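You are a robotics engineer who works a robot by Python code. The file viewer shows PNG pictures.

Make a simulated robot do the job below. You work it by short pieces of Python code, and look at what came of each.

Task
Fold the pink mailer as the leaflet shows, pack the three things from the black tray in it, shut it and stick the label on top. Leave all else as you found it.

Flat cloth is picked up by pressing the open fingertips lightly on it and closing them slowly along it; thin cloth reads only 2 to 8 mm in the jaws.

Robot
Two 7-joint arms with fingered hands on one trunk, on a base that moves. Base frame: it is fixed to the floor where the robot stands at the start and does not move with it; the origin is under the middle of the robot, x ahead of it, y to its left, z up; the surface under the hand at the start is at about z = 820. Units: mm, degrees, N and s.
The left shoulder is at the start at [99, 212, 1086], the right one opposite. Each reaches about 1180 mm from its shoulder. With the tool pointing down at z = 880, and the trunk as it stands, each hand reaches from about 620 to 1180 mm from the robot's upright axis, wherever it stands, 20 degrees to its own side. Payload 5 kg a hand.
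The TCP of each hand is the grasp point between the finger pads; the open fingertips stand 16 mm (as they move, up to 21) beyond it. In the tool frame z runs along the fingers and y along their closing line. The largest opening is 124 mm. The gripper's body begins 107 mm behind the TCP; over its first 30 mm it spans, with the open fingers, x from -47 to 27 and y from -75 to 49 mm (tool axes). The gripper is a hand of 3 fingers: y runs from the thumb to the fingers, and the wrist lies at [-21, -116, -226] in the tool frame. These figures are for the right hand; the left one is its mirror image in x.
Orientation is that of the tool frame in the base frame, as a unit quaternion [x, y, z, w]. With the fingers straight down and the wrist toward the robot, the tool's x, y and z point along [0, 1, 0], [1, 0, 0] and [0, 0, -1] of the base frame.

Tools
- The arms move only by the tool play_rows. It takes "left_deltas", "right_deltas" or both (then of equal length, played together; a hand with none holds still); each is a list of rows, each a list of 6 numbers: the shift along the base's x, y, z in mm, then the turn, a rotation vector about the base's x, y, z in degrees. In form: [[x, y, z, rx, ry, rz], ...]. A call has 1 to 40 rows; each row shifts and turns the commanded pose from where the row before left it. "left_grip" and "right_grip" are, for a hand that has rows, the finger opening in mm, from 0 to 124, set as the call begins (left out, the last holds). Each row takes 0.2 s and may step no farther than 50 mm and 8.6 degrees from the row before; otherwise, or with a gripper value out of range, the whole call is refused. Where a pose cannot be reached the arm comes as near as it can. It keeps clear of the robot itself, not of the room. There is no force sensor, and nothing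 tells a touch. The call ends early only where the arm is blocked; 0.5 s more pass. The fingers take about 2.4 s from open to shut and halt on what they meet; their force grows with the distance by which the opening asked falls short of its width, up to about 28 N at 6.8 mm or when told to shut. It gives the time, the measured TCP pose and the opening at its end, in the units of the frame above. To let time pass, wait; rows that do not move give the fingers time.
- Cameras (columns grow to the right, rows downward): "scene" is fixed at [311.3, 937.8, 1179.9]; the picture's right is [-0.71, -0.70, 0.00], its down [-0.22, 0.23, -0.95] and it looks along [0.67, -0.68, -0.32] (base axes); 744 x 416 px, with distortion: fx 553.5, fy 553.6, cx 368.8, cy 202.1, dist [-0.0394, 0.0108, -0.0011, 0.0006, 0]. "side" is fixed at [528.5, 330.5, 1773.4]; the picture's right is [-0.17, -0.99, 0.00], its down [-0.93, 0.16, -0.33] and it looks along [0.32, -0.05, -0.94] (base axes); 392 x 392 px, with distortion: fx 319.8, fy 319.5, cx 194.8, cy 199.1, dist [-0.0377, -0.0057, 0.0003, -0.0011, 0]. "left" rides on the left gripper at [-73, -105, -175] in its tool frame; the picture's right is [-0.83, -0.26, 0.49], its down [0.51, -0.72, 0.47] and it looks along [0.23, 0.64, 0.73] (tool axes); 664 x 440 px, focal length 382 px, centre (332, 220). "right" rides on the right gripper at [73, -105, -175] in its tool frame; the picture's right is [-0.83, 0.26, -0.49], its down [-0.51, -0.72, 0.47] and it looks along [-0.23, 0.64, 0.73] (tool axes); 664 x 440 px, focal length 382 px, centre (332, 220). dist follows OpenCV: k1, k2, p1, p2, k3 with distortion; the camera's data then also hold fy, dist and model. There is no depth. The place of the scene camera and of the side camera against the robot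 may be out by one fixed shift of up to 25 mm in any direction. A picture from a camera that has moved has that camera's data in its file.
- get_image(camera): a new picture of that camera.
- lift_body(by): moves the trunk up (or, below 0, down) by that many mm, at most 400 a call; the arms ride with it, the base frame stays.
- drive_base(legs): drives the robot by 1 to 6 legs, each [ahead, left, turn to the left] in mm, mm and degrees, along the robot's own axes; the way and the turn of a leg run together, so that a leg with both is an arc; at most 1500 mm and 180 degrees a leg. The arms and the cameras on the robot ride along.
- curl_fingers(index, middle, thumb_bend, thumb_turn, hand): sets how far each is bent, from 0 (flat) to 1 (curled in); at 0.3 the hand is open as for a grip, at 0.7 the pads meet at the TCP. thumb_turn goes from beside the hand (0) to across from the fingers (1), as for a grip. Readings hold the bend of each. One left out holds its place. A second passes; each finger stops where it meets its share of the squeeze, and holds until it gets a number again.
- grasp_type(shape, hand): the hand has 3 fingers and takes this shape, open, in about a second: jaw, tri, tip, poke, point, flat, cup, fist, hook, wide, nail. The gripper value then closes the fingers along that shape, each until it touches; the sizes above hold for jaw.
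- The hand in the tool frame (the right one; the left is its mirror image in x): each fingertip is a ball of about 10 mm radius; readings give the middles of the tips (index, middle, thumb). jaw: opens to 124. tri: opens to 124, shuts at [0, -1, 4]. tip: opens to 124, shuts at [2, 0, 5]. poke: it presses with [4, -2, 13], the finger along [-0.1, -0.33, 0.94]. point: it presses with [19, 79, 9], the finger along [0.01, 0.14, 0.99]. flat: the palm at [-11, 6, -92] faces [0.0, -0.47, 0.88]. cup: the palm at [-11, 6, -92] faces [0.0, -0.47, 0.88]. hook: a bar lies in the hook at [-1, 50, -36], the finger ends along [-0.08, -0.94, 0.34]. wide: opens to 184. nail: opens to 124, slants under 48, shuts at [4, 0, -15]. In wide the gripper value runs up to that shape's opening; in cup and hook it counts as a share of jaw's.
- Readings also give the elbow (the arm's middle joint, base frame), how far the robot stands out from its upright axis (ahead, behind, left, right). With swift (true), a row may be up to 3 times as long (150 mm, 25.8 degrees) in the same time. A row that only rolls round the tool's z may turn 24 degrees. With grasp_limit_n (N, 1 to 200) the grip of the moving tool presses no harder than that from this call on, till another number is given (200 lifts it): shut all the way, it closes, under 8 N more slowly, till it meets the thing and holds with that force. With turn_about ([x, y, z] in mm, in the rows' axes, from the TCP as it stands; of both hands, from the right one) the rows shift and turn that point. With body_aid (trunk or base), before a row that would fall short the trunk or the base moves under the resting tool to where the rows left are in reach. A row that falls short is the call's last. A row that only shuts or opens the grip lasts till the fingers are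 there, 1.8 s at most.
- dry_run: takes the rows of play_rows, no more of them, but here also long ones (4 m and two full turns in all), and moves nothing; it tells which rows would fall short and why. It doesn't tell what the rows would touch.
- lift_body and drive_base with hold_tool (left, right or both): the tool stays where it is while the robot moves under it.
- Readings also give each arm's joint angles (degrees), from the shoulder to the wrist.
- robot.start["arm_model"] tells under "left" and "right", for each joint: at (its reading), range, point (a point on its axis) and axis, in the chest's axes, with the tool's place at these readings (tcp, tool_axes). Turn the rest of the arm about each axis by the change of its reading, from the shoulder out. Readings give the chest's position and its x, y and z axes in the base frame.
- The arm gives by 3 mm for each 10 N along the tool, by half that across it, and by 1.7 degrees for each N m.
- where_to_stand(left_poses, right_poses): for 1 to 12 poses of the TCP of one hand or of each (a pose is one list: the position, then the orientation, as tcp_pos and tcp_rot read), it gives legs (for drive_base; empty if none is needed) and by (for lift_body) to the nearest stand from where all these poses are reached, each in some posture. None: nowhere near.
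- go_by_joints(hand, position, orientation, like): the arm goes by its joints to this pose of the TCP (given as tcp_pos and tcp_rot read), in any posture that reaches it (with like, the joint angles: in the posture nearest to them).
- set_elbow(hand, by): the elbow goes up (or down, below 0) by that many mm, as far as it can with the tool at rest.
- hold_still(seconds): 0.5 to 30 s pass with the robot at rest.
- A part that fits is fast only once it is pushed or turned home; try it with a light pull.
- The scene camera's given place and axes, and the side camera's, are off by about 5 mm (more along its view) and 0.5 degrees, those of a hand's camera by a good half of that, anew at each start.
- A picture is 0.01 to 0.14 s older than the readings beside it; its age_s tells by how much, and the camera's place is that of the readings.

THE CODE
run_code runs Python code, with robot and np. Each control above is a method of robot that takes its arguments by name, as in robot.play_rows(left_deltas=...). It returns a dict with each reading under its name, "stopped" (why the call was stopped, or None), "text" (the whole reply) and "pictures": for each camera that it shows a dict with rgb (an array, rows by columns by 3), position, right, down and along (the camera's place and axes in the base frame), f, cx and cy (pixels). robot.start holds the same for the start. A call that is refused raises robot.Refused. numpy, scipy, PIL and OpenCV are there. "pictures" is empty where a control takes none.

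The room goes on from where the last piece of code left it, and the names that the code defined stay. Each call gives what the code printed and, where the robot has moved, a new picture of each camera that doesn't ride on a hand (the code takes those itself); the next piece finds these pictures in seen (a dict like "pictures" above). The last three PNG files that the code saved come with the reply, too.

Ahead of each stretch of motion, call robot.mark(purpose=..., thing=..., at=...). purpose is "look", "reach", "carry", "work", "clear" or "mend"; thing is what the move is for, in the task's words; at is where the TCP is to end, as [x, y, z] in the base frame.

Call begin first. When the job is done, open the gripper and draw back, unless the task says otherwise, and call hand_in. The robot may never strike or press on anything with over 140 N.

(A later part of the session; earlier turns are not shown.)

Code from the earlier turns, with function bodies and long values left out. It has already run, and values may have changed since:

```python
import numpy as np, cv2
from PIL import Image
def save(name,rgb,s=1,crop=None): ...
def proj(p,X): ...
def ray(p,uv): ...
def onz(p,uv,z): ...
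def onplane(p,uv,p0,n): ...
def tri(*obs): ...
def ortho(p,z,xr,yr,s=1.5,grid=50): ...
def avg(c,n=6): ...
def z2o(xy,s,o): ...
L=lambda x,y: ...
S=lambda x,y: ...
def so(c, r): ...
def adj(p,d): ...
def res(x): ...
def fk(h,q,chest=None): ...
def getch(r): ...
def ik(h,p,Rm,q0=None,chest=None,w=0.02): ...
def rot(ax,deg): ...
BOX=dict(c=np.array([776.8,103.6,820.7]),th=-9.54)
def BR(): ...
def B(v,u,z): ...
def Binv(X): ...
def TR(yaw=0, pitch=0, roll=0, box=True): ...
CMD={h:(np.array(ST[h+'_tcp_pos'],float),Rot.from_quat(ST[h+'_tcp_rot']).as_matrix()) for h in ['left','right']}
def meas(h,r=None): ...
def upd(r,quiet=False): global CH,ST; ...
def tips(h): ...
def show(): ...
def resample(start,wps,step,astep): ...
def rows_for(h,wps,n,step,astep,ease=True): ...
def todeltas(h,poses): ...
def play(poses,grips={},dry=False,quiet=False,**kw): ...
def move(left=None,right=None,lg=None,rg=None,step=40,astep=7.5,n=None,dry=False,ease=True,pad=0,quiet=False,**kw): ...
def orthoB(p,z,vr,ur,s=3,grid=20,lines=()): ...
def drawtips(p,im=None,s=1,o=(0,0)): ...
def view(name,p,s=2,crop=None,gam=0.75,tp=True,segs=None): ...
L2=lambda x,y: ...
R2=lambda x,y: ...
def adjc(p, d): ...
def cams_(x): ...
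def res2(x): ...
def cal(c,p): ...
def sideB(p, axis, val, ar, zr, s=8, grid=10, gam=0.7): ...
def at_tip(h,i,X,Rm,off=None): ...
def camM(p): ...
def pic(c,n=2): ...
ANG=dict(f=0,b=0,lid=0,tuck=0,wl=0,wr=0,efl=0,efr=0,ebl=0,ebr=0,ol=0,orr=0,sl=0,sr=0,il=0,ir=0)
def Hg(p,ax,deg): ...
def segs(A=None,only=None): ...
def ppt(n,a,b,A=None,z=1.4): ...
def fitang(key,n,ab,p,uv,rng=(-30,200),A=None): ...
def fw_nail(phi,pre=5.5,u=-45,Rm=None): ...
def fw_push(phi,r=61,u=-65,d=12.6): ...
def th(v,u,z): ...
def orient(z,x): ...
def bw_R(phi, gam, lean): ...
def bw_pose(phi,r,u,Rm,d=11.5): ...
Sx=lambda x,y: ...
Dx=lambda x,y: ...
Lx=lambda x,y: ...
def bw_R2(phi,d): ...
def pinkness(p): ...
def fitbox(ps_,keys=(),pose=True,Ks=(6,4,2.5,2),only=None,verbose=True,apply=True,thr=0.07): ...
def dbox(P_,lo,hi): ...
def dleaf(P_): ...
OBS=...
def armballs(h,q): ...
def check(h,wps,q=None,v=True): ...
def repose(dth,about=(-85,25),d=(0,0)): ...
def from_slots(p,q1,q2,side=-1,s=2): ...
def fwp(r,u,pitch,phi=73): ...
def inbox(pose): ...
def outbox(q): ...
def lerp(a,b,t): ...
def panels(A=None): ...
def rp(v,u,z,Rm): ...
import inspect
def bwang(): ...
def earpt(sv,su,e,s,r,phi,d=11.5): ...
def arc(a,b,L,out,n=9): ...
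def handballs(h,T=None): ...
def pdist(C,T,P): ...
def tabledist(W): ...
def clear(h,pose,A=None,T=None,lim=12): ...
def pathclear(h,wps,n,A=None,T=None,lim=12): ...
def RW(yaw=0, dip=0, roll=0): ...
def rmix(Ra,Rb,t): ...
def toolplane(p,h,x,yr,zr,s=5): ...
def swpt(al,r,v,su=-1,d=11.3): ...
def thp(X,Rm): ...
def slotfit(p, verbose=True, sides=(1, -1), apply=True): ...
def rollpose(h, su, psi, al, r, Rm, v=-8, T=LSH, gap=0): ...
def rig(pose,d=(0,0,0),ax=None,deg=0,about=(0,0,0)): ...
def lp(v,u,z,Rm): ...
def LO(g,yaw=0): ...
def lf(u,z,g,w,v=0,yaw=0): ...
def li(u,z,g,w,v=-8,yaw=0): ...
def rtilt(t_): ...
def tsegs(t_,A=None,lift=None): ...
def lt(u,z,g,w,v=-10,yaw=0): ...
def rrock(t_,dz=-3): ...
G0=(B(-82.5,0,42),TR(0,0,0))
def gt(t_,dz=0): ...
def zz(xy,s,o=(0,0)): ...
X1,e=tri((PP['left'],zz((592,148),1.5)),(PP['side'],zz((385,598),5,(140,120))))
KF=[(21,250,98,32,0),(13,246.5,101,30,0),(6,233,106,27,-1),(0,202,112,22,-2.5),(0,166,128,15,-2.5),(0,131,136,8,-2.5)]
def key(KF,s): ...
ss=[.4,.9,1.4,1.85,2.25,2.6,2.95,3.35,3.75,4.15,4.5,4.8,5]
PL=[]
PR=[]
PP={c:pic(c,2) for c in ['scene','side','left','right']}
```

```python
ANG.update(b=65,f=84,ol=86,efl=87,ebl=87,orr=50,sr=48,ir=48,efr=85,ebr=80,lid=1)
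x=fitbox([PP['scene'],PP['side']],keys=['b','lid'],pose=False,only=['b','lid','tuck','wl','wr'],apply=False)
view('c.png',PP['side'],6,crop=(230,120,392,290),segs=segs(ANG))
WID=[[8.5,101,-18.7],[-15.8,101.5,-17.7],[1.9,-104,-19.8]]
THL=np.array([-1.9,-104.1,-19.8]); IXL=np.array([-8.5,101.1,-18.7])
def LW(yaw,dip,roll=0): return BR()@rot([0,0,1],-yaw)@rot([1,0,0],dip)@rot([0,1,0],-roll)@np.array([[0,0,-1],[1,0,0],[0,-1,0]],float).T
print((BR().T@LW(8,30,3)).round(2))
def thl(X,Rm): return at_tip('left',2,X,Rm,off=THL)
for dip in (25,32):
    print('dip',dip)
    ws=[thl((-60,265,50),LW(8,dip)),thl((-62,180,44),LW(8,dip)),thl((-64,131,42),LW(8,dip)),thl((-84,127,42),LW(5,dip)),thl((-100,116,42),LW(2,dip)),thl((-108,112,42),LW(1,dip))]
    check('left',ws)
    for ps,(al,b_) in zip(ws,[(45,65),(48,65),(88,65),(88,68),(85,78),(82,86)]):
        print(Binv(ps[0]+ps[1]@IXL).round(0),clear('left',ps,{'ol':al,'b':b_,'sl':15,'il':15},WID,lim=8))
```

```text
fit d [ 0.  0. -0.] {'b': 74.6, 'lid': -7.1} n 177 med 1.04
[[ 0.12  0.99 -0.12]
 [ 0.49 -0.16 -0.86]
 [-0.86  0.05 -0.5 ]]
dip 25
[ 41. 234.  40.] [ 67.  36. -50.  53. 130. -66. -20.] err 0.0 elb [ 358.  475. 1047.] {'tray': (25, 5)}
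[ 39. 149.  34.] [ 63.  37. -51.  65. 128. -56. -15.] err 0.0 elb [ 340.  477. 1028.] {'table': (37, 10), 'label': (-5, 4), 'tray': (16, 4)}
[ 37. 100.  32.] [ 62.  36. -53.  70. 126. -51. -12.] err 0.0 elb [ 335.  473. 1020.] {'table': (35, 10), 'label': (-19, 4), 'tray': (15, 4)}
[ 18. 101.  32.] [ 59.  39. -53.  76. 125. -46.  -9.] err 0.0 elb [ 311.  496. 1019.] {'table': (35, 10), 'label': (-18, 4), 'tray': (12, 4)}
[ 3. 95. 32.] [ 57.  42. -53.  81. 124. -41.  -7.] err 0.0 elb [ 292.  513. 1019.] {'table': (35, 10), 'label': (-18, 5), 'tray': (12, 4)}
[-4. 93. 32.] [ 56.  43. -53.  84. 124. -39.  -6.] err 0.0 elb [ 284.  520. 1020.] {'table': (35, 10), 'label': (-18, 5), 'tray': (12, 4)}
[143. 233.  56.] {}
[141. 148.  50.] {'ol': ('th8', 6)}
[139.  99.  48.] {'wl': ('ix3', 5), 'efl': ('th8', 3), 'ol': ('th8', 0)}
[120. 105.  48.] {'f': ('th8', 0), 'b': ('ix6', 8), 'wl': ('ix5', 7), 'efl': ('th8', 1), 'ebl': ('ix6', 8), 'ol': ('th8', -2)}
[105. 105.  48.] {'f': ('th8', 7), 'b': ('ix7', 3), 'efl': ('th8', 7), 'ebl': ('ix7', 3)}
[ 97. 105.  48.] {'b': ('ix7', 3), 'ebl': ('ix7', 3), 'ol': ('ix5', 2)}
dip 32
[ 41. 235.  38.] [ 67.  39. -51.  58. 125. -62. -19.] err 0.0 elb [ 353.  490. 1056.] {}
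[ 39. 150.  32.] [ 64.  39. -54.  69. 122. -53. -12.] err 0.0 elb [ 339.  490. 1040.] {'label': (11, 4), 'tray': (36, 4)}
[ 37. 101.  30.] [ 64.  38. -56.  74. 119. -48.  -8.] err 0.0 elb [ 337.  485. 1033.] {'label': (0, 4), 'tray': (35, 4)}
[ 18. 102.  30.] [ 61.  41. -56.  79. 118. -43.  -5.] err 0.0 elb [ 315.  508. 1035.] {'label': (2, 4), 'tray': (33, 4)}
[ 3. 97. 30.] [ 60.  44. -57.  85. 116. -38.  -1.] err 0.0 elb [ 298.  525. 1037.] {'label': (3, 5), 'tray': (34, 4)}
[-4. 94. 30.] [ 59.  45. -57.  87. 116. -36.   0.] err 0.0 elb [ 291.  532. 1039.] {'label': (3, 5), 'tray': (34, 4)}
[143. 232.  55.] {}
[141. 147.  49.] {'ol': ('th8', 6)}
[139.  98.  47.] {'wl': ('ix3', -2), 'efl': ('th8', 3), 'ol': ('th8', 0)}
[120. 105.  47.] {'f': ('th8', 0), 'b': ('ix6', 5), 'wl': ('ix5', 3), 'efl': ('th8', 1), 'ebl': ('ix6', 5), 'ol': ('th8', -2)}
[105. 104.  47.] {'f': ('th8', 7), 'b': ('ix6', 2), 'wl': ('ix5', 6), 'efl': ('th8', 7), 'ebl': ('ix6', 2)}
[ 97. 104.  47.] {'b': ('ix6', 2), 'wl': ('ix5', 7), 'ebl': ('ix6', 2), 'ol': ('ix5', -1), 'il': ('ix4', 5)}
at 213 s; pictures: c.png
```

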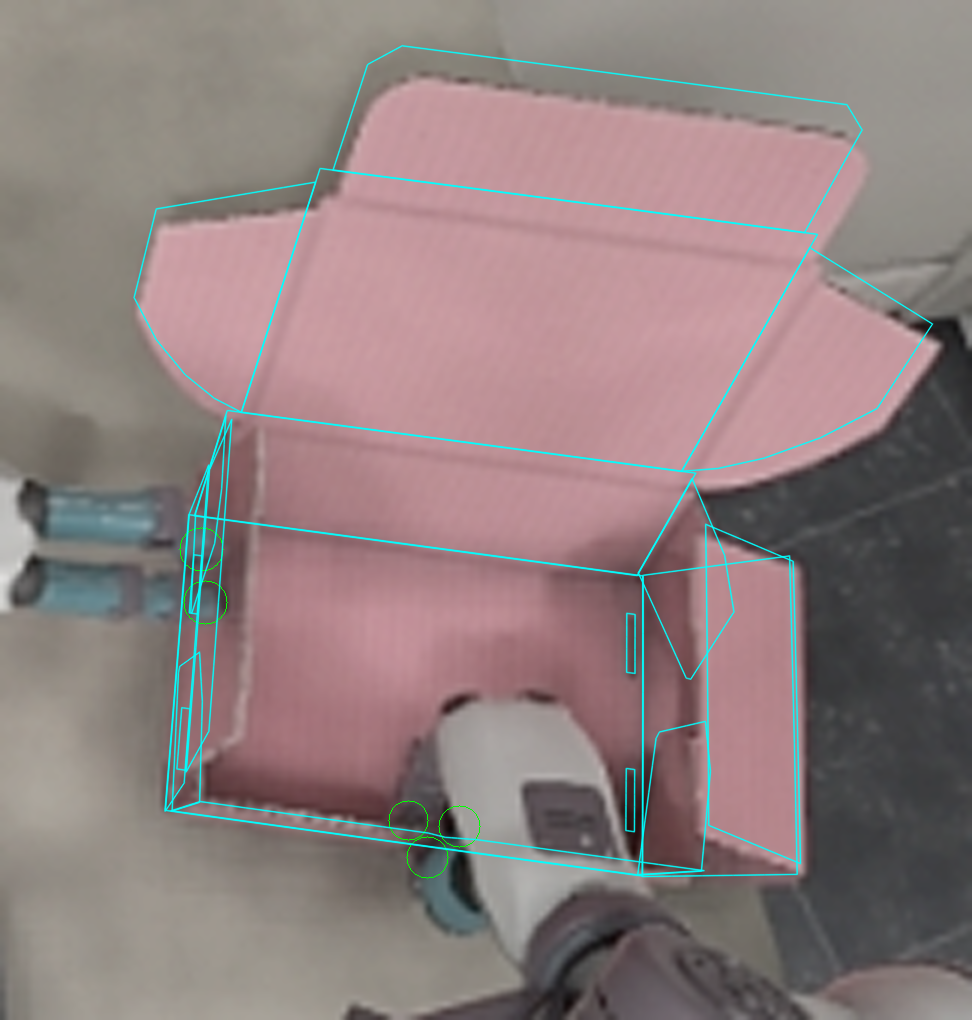

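```python
ANG.update(b=69,lid=1)
robot.mark(purpose='work',thing='pink mailer: crease the left inner flap',at=li(66,112,53,124)[0].tolist())
wl=[li(104,138,55,124,yaw=4),li(81,127,54,124,yaw=2),li(66,111,53,124)]
for ps,ps_ in zip(wl,(25,50,70)): print(clear('left',ps,{'ol':90,'sl':ps_/2,'il':ps_/2},[[9,71,4],[-16,72,5],[0,-72,2]]))
r=move(left=wl,right=[rig(G0,(2.5,0,-2.5))],n=7)
PP={c:pic(c,2) for c in ['left','right']}
view('a.png',PP['left'],1.5,segs=segs({**ANG,'ol':90,'sl':35,'il':35}))
view('b.png',PP['right'],1.5,segs=segs({**ANG,'ol':90,'sl':35,'il':35}))
```

```text
{'il': ('ix8', 1)}
{'il': ('md8', 1)}
{'il': ('md8', 0)}
t 214.6
left box [ -0.3 125.7  72.6] err [-0.8 -0.5  1.3] [-0.2 -0.1  0.3] w 122.3 tips [[-8.9, 66.5, 112.3], [14.8, 64.7, 113.1], [-0.4, 183.1, 26.7]] elb [385.9, 429.7, 1039.9] q [68.0, 30.0, -45.0, 61.0, 124.0, -90.0, -92.0]
right box [-79.4  -0.2  40.8] err [ 0.6 -0.2  1.3] [-0.3  0.1 -0.1] w 0.1 tips [[-72.5, 8.1, 35.6], [-72.1, -15.8, 36.3], [-89.2, -0.7, 37.7]] elb [322.2, -341.9, 931.0] q [54.0, 19.0, -56.0, 115.0, 3.0, -107.0, 72.0]
at 215 s; pictures: scene, side, a.png, b.png
```

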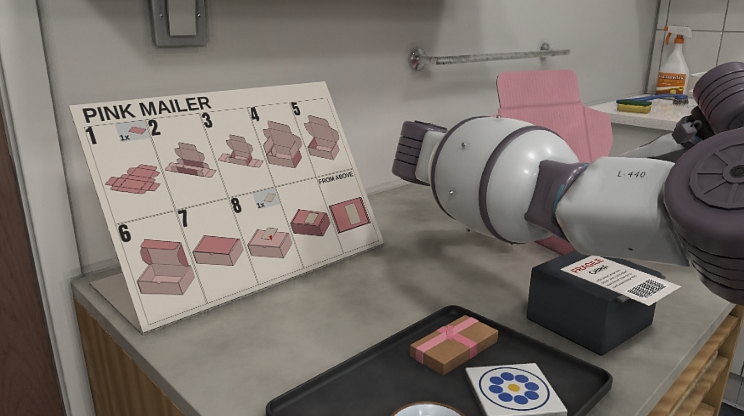

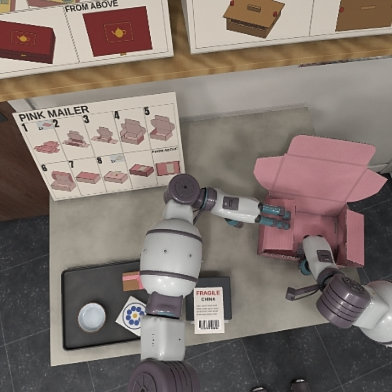

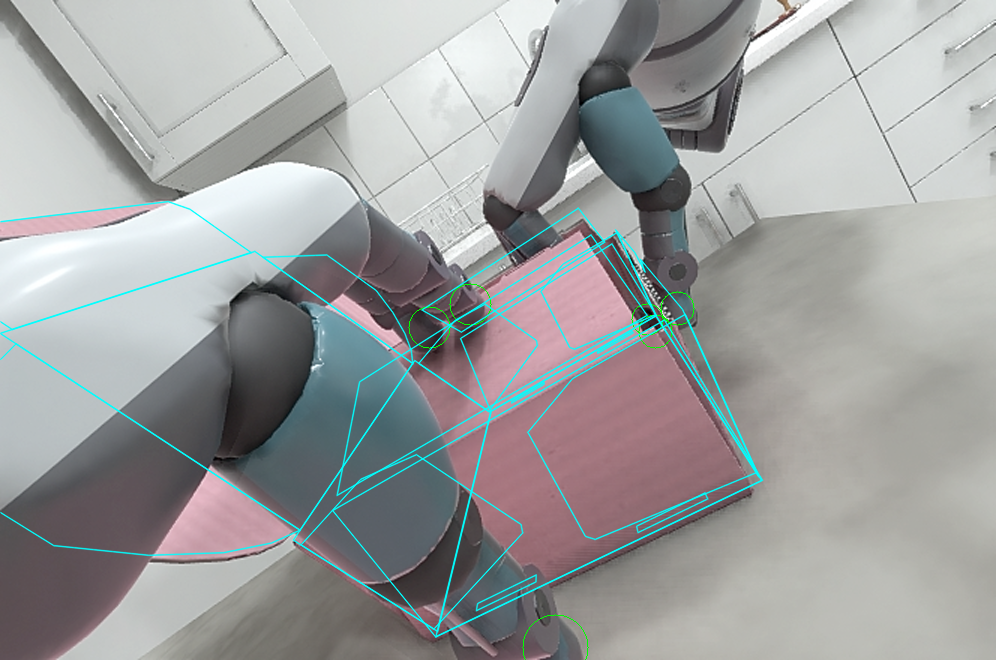

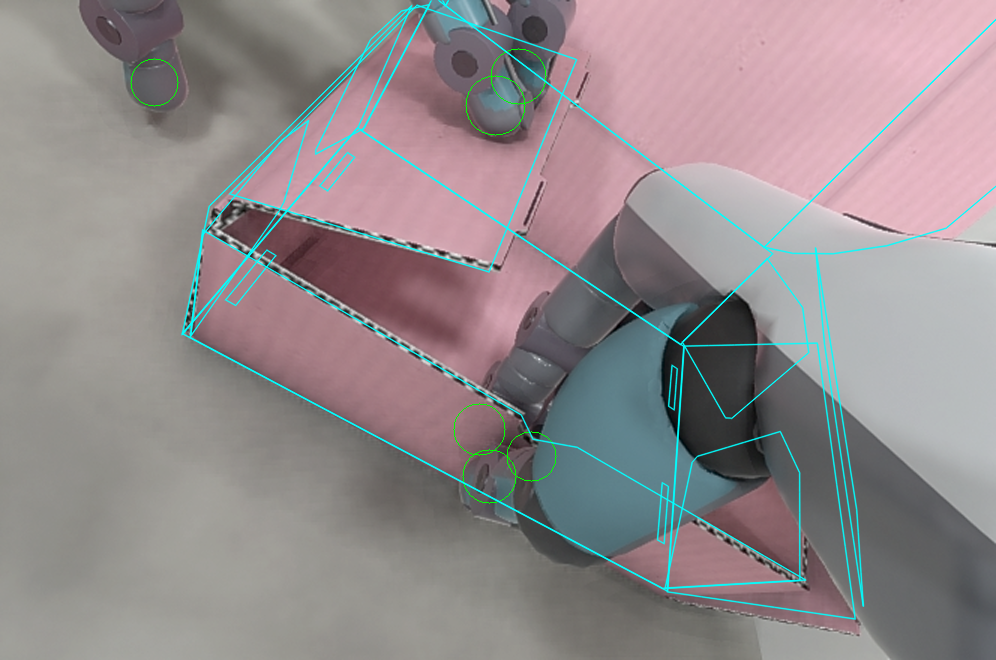

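```python
X1,e=tri((PP['left'],zz((752,492),1.5)),(PP['right'],zz((185,334),1.5))); print('front-left bottom',Binv(X1).round(1),e)
X1,e=tri((PP['left'],zz((652,330),1.5)),(PP['right'],zz((212,208),1.5))); print('front-left top',Binv(X1).round(1),e)
print(Binv(onz(PP['right'],zz((668,592),1.5),820.5)).round(1),Binv(onz(PP['right'],zz((185,334),1.5),820.5)).round(1))
Image.fromarray(orthoB(PP['right'],1.0,(-130,100),(-160,160),s=4)).save('a.png')
```

```text
front-left bottom [-74.  118.5  -2.8] [2.805748285562657, 2.7809595692516216]
front-left top [-74.3 118.6  74.5] [3.5232288403938625, 4.377747546782762]
[ -77.9 -120.4    0.5] [-77.3 118.1   0.5]
at 215 s; pictures: a.png
```

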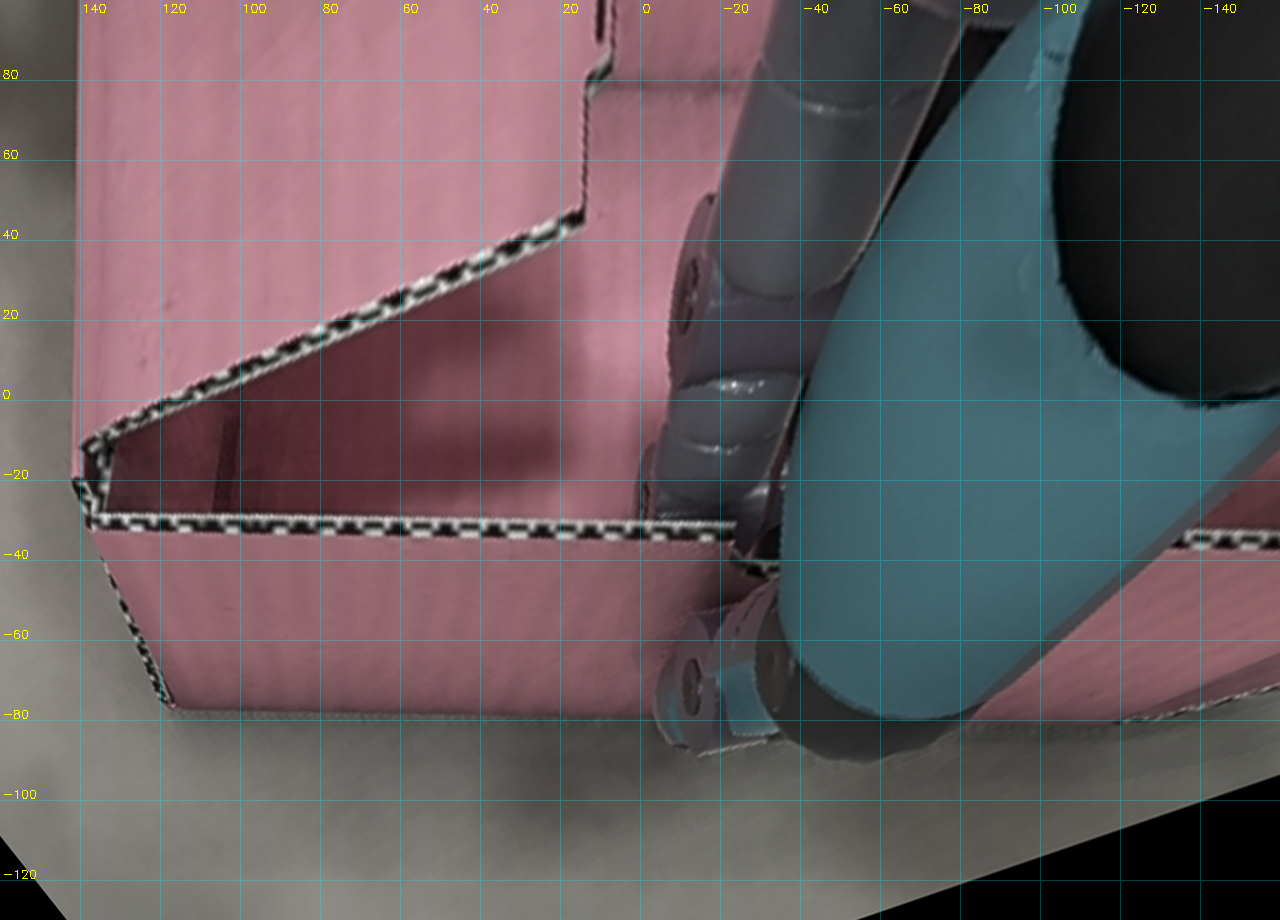

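```python
repose(-0.8,about=(0,0),d=(0,-0.5)); ANG.update(ol=91,sl=35,il=35,f=75)
def lq(uT,zT,g,w,v=0):
    Rm=LO(g); return (B(v,uT,zT)-Rm@[0,-10-w/2,4],Rm)
ps=lq(131.5,57,51,64); print(Binv(ps[0]+ps[1]@[-8,42,4.5]).round(1))
z0=[(B(-82,-8,70),TR(0,0,0)),(B(-90,-35,112),TR(0,0,3)),(B(-115,-130,125),rmix(TR(0),RW(3,0,0),.3)),(B(-85,-225,100),rmix(TR(0),RW(3,0,0),.62))]
z1=[(B(-25,-235,55),rmix(TR(0),RW(3,0,0),.9)),(B(0,-190,33),RW(3,0,0)),(B(0,-140,32),RW(3,0,0))]
check('right',z0+z1)
pathclear('right',z0,12,T=[[9,32,4],[-16,32,5],[0,-32,4]])
robot.mark(purpose='mend',thing='pink mailer: hold the left wall and flap',at=ps[0].tolist())
r=move(left=[ps],lg=64,n=6,ease=False)
robot.mark(purpose='mend',thing='pink mailer: clasp the right end again',at=B(0,-100,32).tolist())
r=move(right=[rig(CMD['right'],(0,0,2))],rg=40,n=2,quiet=True)
r=move(right=z0[:2],n=3,ease=False,quiet=True)
for k,ps in enumerate(rows_for('right',z0[2:]+z1,17,40,7.5,True)):
    w_=min(184,40+(k+1)*10.4); zz_=-19 if w_>170 else -8 if w_>140 else 4
    c=clear('right',ps,None,[[9,10+w_/2,zz_],[-16,10+w_/2,zz_],[0,-10-w_/2,zz_]])
    if c: print(k,Binv(ps[0]).round(0),c)
```

```text
[ -8.   65.9 109.5]
[-82.  -8.  70.] [  55.   19.  -55.  118.    4. -111.   72.] err 0.0 elb [ 329. -341.  937.] {}
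[-90. -35. 112.] [  54.   22.  -51.  125.    7. -113.   72.] err 0.0 elb [ 324. -363.  942.] {}
[-115. -130.  125.] [ 33.  39. -31. 140.  17. -87.  79.] err 0.0 elb [ 164. -495.  936.] {}
[ -85. -225.  100.] [  2.  50.  -6. 132.  39. -34.  74.] err 0.0 elb [ -13. -576. 1000.] {}
[ -25. -235.   55.] [ 15.  60. -31. 110.  38.  11.  94.] err 0.0 elb [  60. -618. 1051.] {}
[   0. -190.   33.] [ 24.  53. -39. 101.  35.  19.  99.] err 0.0 elb [  99. -579. 1001.] {}
[   0. -140.   32.] [ 26.  47. -40. 101.  34.  15.  97.] err 0.0 elb [ 112. -548.  969.] {}
0 [-81.  -5.  59.] {'f': ('th8', 10)}
1 [-85. -20.  88.] {'f': ('th8', 12)}
4 [-104.  -88.  119.] {'ir': ('md8', -6)}
5 [-110. -113.  123.] {'ir': ('md8', 7)}
t 216.3
left box [ -1.1 100.6  85.3] err [-1.1 -0.8 -1.2] [-0.2 -0.1  0.4] w 62.3 tips [[-9.6, 66.7, 106.9], [15.7, 64.8, 109.0], [-0.8, 128.3, 56.9]] elb [385.5, 424.6, 1032.9] q [68.0, 29.0, -45.0, 63.0, 125.0, -89.0, -90.0]
right box [-79.1  -0.8  40.9] err [ 0.9 -0.2  1.4] [-0.3 -0.  -0.3] w 0.1 tips [[-72.3, 7.6, 35.7], [-71.7, -15.4, 36.5], [-88.9, -1.4, 37.8]] elb [322.2, -341.9, 931.0] q [54.0, 19.0, -56.0, 115.0, 3.0, -107.0, 72.0]
1 [-100.  -74.  117.] {'ir': ('md8', 6)}
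2 [-107.  -98.  121.] {'ir': ('md8', -2)}
3 [-113. -123.  124.] {'ir': ('ix8', 9)}
at 218 s; pictures: scene, side
```

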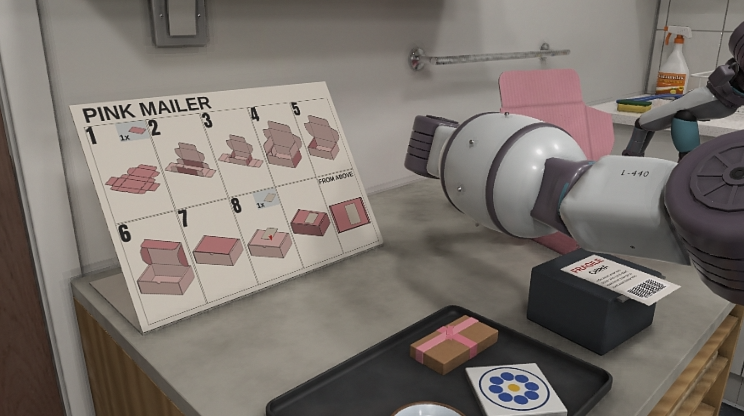

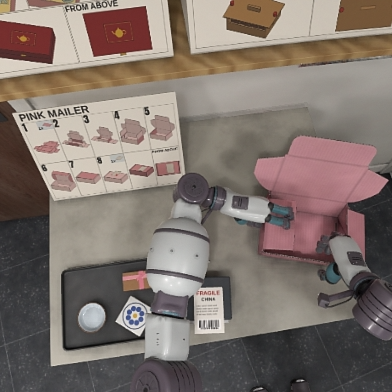

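```python
import inspect, time
PP={c:pic(c) for c in ['scene','side','left','right']}
view('a.png',PP['scene'],2,segs=None)
view('b.png',PP['side'],3,segs=None)
view('c.png',PP['right'],2,segs=None)
show()
```

```text
t 218.4
left box [ -0.8 100.3  85.7] err [-0.8 -1.1 -0.8] [-0.1 -0.1  0.2] w 64.0 tips [[-9.0, 65.0, 108.3], [16.1, 64.6, 108.3], [-0.9, 130.9, 55.3]] elb [383.7, 424.6, 1035.7] q [68.0, 29.0, -45.0, 63.0, 125.0, -89.0, -90.0]
right box [-88.3 -35.6 112.4] err [ 1.7 -0.6  0.4] [ 0.  -0.1 -0.1] w 40.7 tips [[-59.5, -27.3, 108.1], [-59.4, -51.2, 107.4], [-119.1, -36.3, 109.1]] elb [322.4, -362.6, 943.4] q [54.0, 22.0, -51.0, 125.0, 7.0, -113.0, 72.0]
at 218 s; pictures: a.png, b.png, c.png
```

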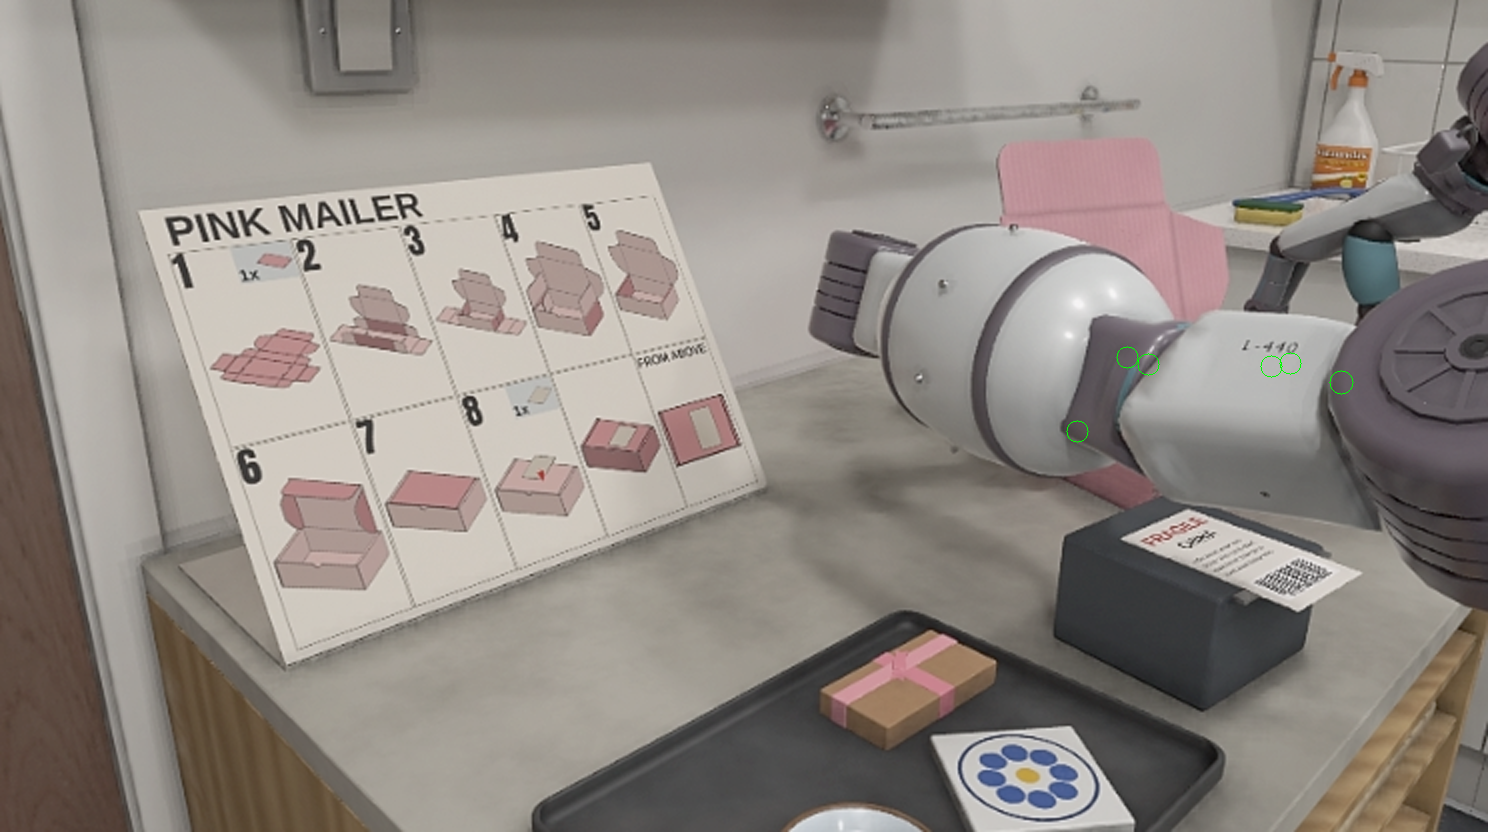

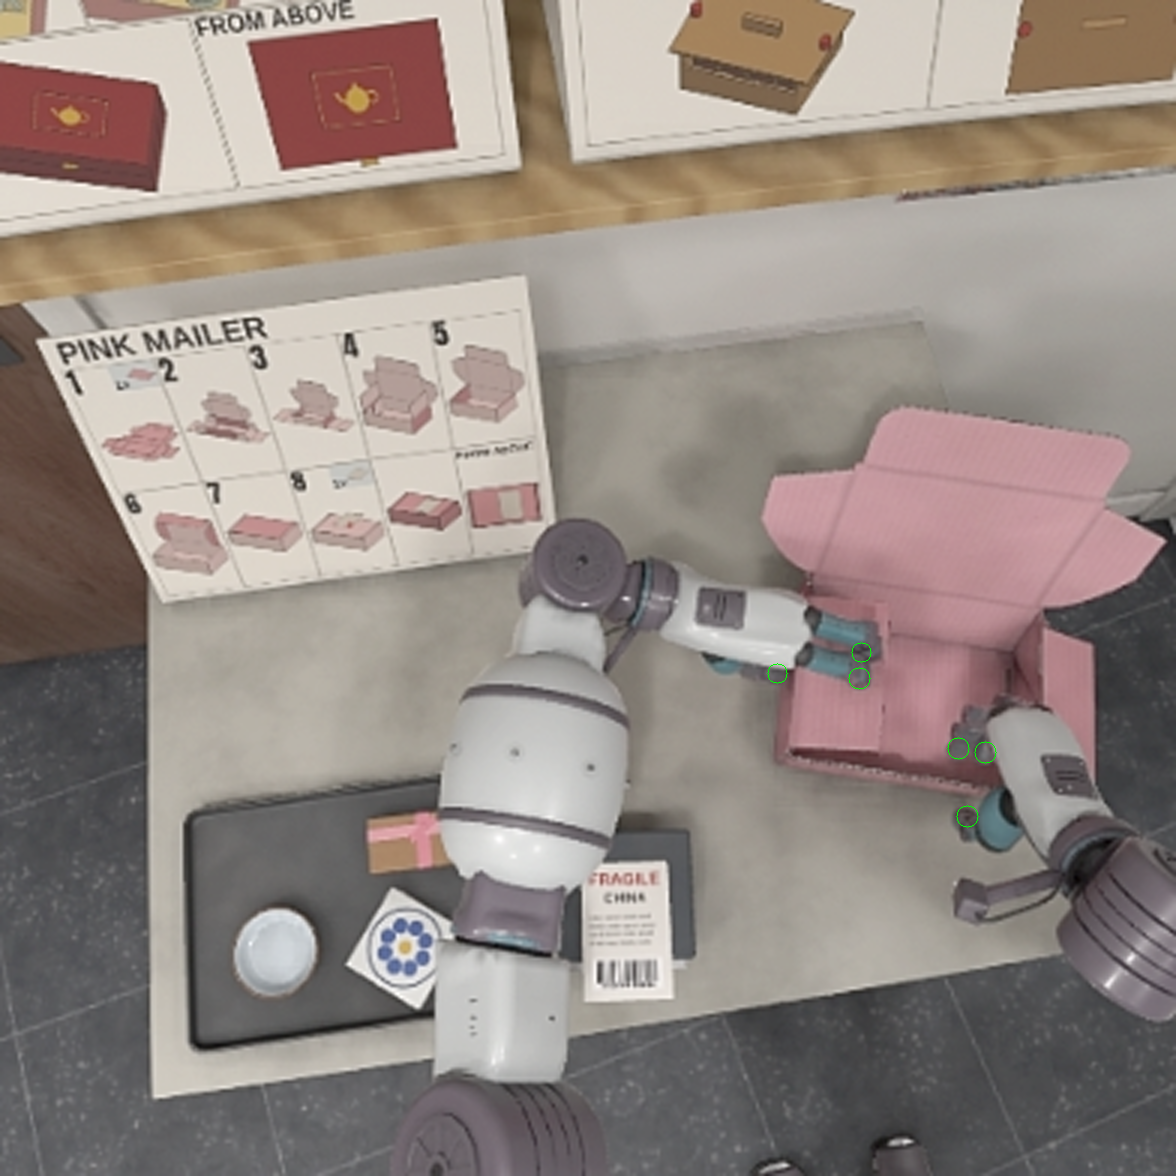

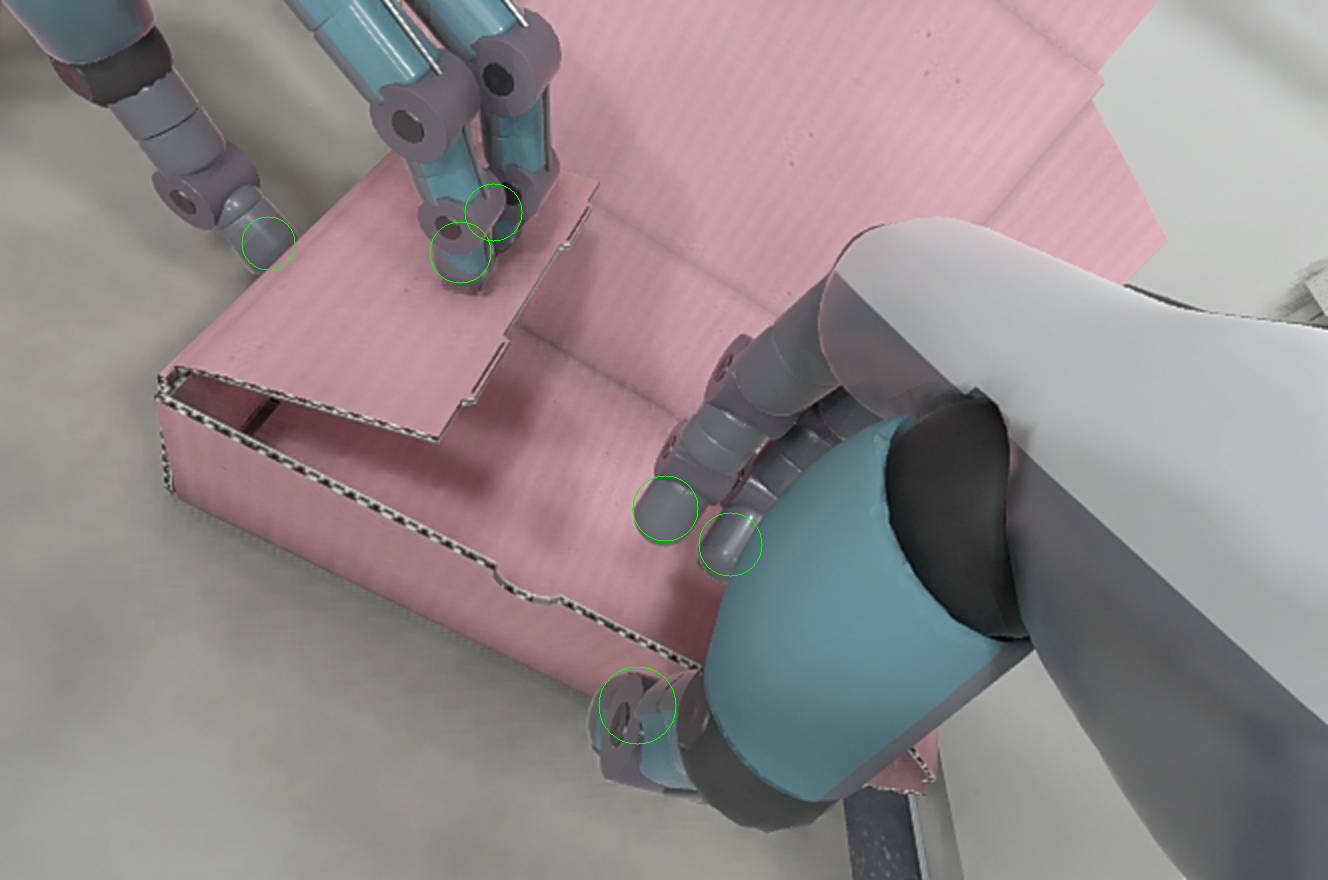

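```python
S=segs()
view('a.png',PP['left'],2,segs=S)
view('b.png',PP['side'],6,crop=(240,120,392,290),segs=S)
view('c.png',PP['right'],2,segs=S)
print([ (Binv(p).round(0).tolist(), (BR().T@R_).round(2).tolist()) for p,R_ in z0+z1])
print(OBS.keys())
```

```text
[([-82.0, -8.0, 70.0], [[-0.0, 1.0, 0.0], [1.0, -0.0, 0.0], [0.0, 0.0, -1.0]]), ([-90.0, -35.0, 112.0], [[-0.0, 1.0, 0.0], [1.0, 0.0, 0.05], [0.05, 0.0, -1.0]]), ([-115.0, -130.0, 125.0], [[-0.01, 1.0, -0.01], [0.89, 0.01, 0.45], [0.45, -0.01, -0.89]]), ([-85.0, -225.0, 100.0], [[-0.01, 1.0, -0.03], [0.56, 0.03, 0.83], [0.83, -0.01, -0.56]]), ([-25.0, -235.0, 55.0], [[-0.0, 1.0, -0.05], [0.16, 0.05, 0.99], [0.99, -0.0, -0.16]]), ([0.0, -190.0, 33.0], [[0.0, 1.0, -0.05], [0.0, 0.05, 1.0], [1.0, 0.0, 0.0]]), ([0.0, -140.0, 32.0], [[0.0, 1.0, -0.05], [0.0, 0.05, 1.0], [1.0, 0.0, 0.0]])]
dict_keys(['table', 'label', 'tray', 'leaflet', 'shelf', 'wall'])
at 218 s; pictures: a.png, b.png, c.png
```

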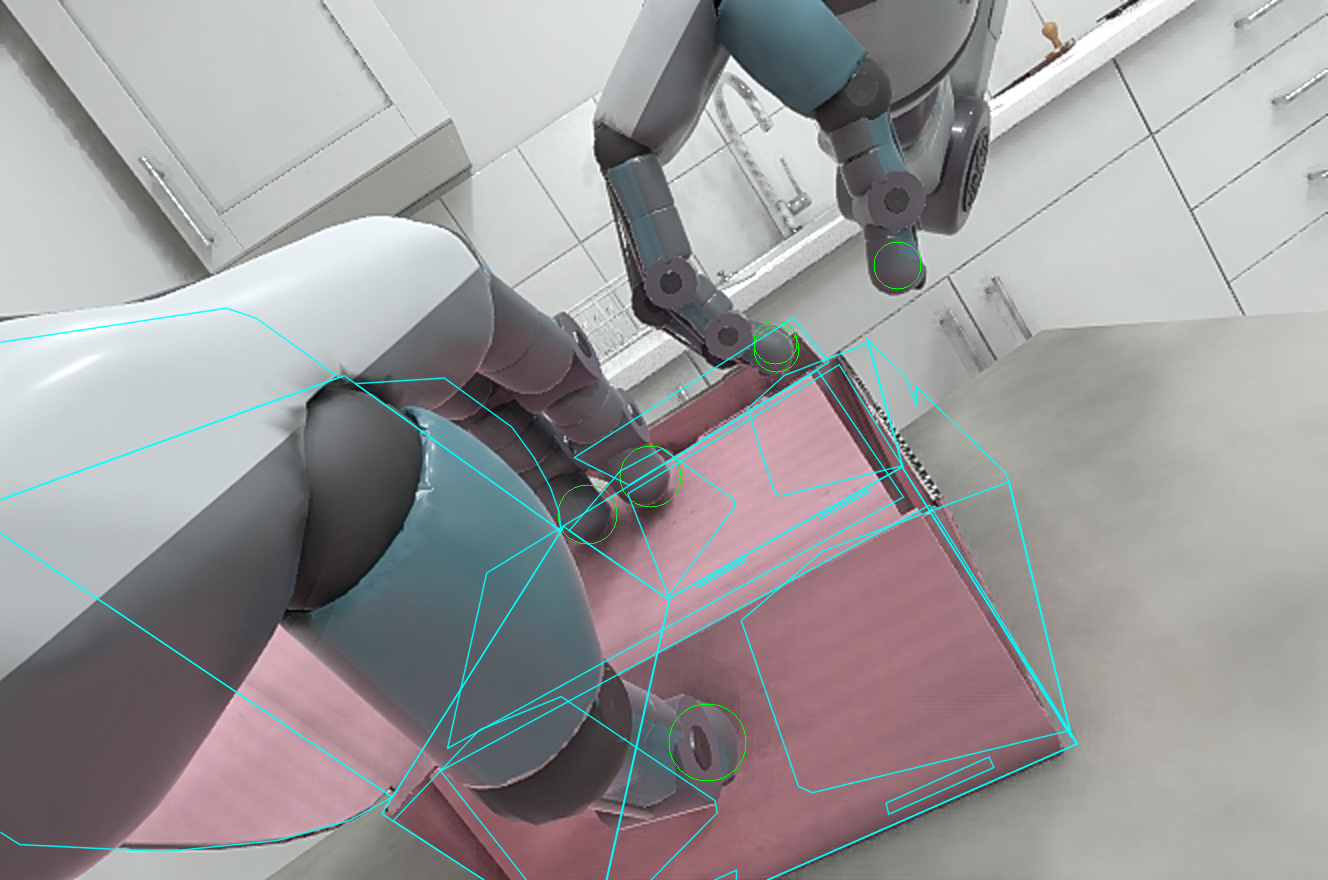

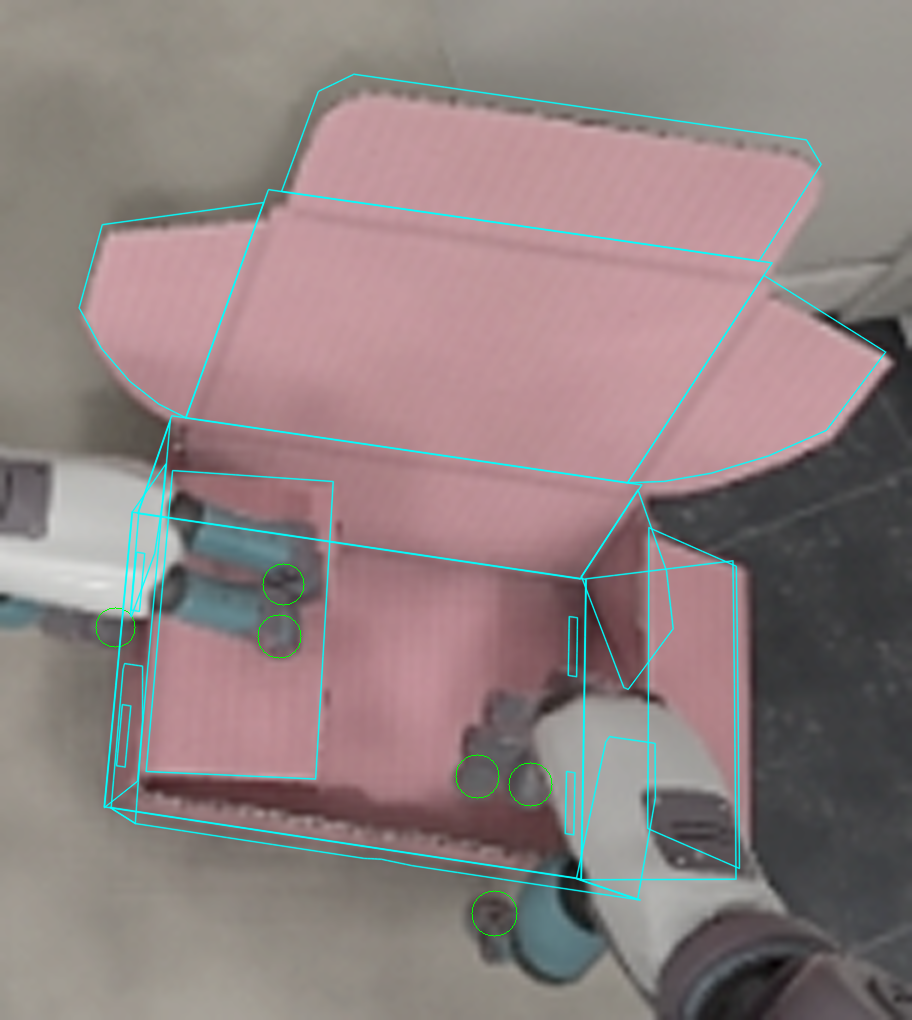

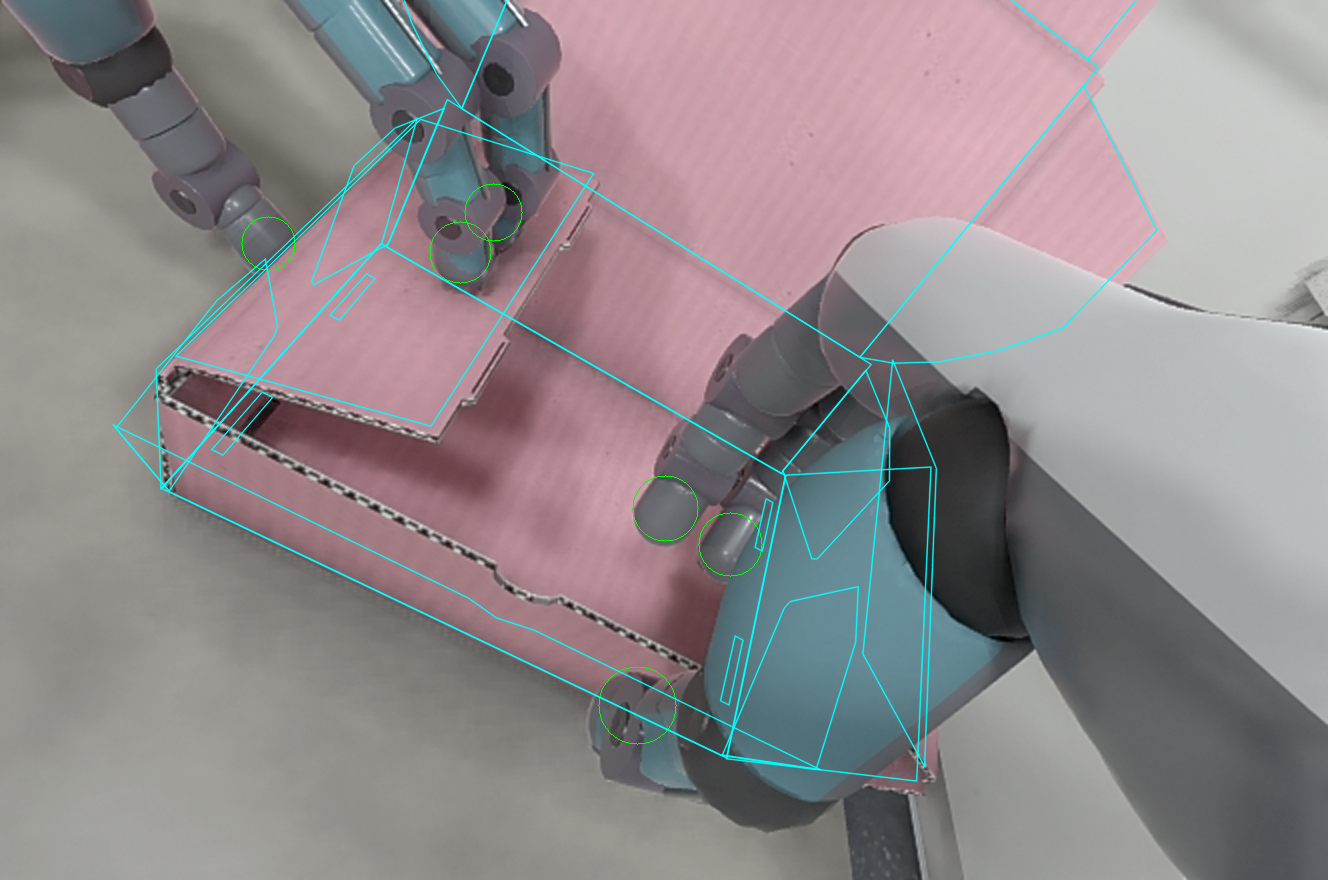

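```python
ANG['f']=88; ANG['b']=72
x=fitbox([PP['side'],PP['left'],PP['right']],keys=['f','b','lid','ol','il','orr','ir','wr','wl'],pose=True)
print(BOX,ANG)
S=segs()
view('a.png',PP['left'],2,segs=S)
view('b.png',PP['side'],6,crop=(240,120,392,290),segs=S)
view('c.png',PP['right'],2,segs=S)
```

```text
fit d [-1.78  1.48 -0.43] {'f': 90.5, 'b': 67.5, 'lid': 4.5, 'ol': 92.2, 'il': 124.9, 'orr': 23.8, 'ir': 59.5, 'wr': 17.9, 'wl': 0.9} n 548 med 0.58
{'c': array([684.16,  -3.02, 820.  ]), 'th': np.float64(-19.189620284149555)} {'f': np.float64(90.54358132733091), 'b': np.float64(67.53016037037392), 'lid': np.float64(4.467742687038891), 'tuck': 0, 'wl': np.float64(0.9168642346249125), 'wr': np.float64(17.944764126535063), 'efl': 87, 'efr': 85, 'ebl': 87, 'ebr': 80, 'ol': np.float64(92.16755976316712), 'orr': np.float64(23.787353538142668), 'sl': 35, 'sr': 48, 'il': np.float64(124.92925046727659), 'ir': np.float64(59.48627431816012), 't': 0}
at 218 s; pictures: a.png, b.png, c.png
```

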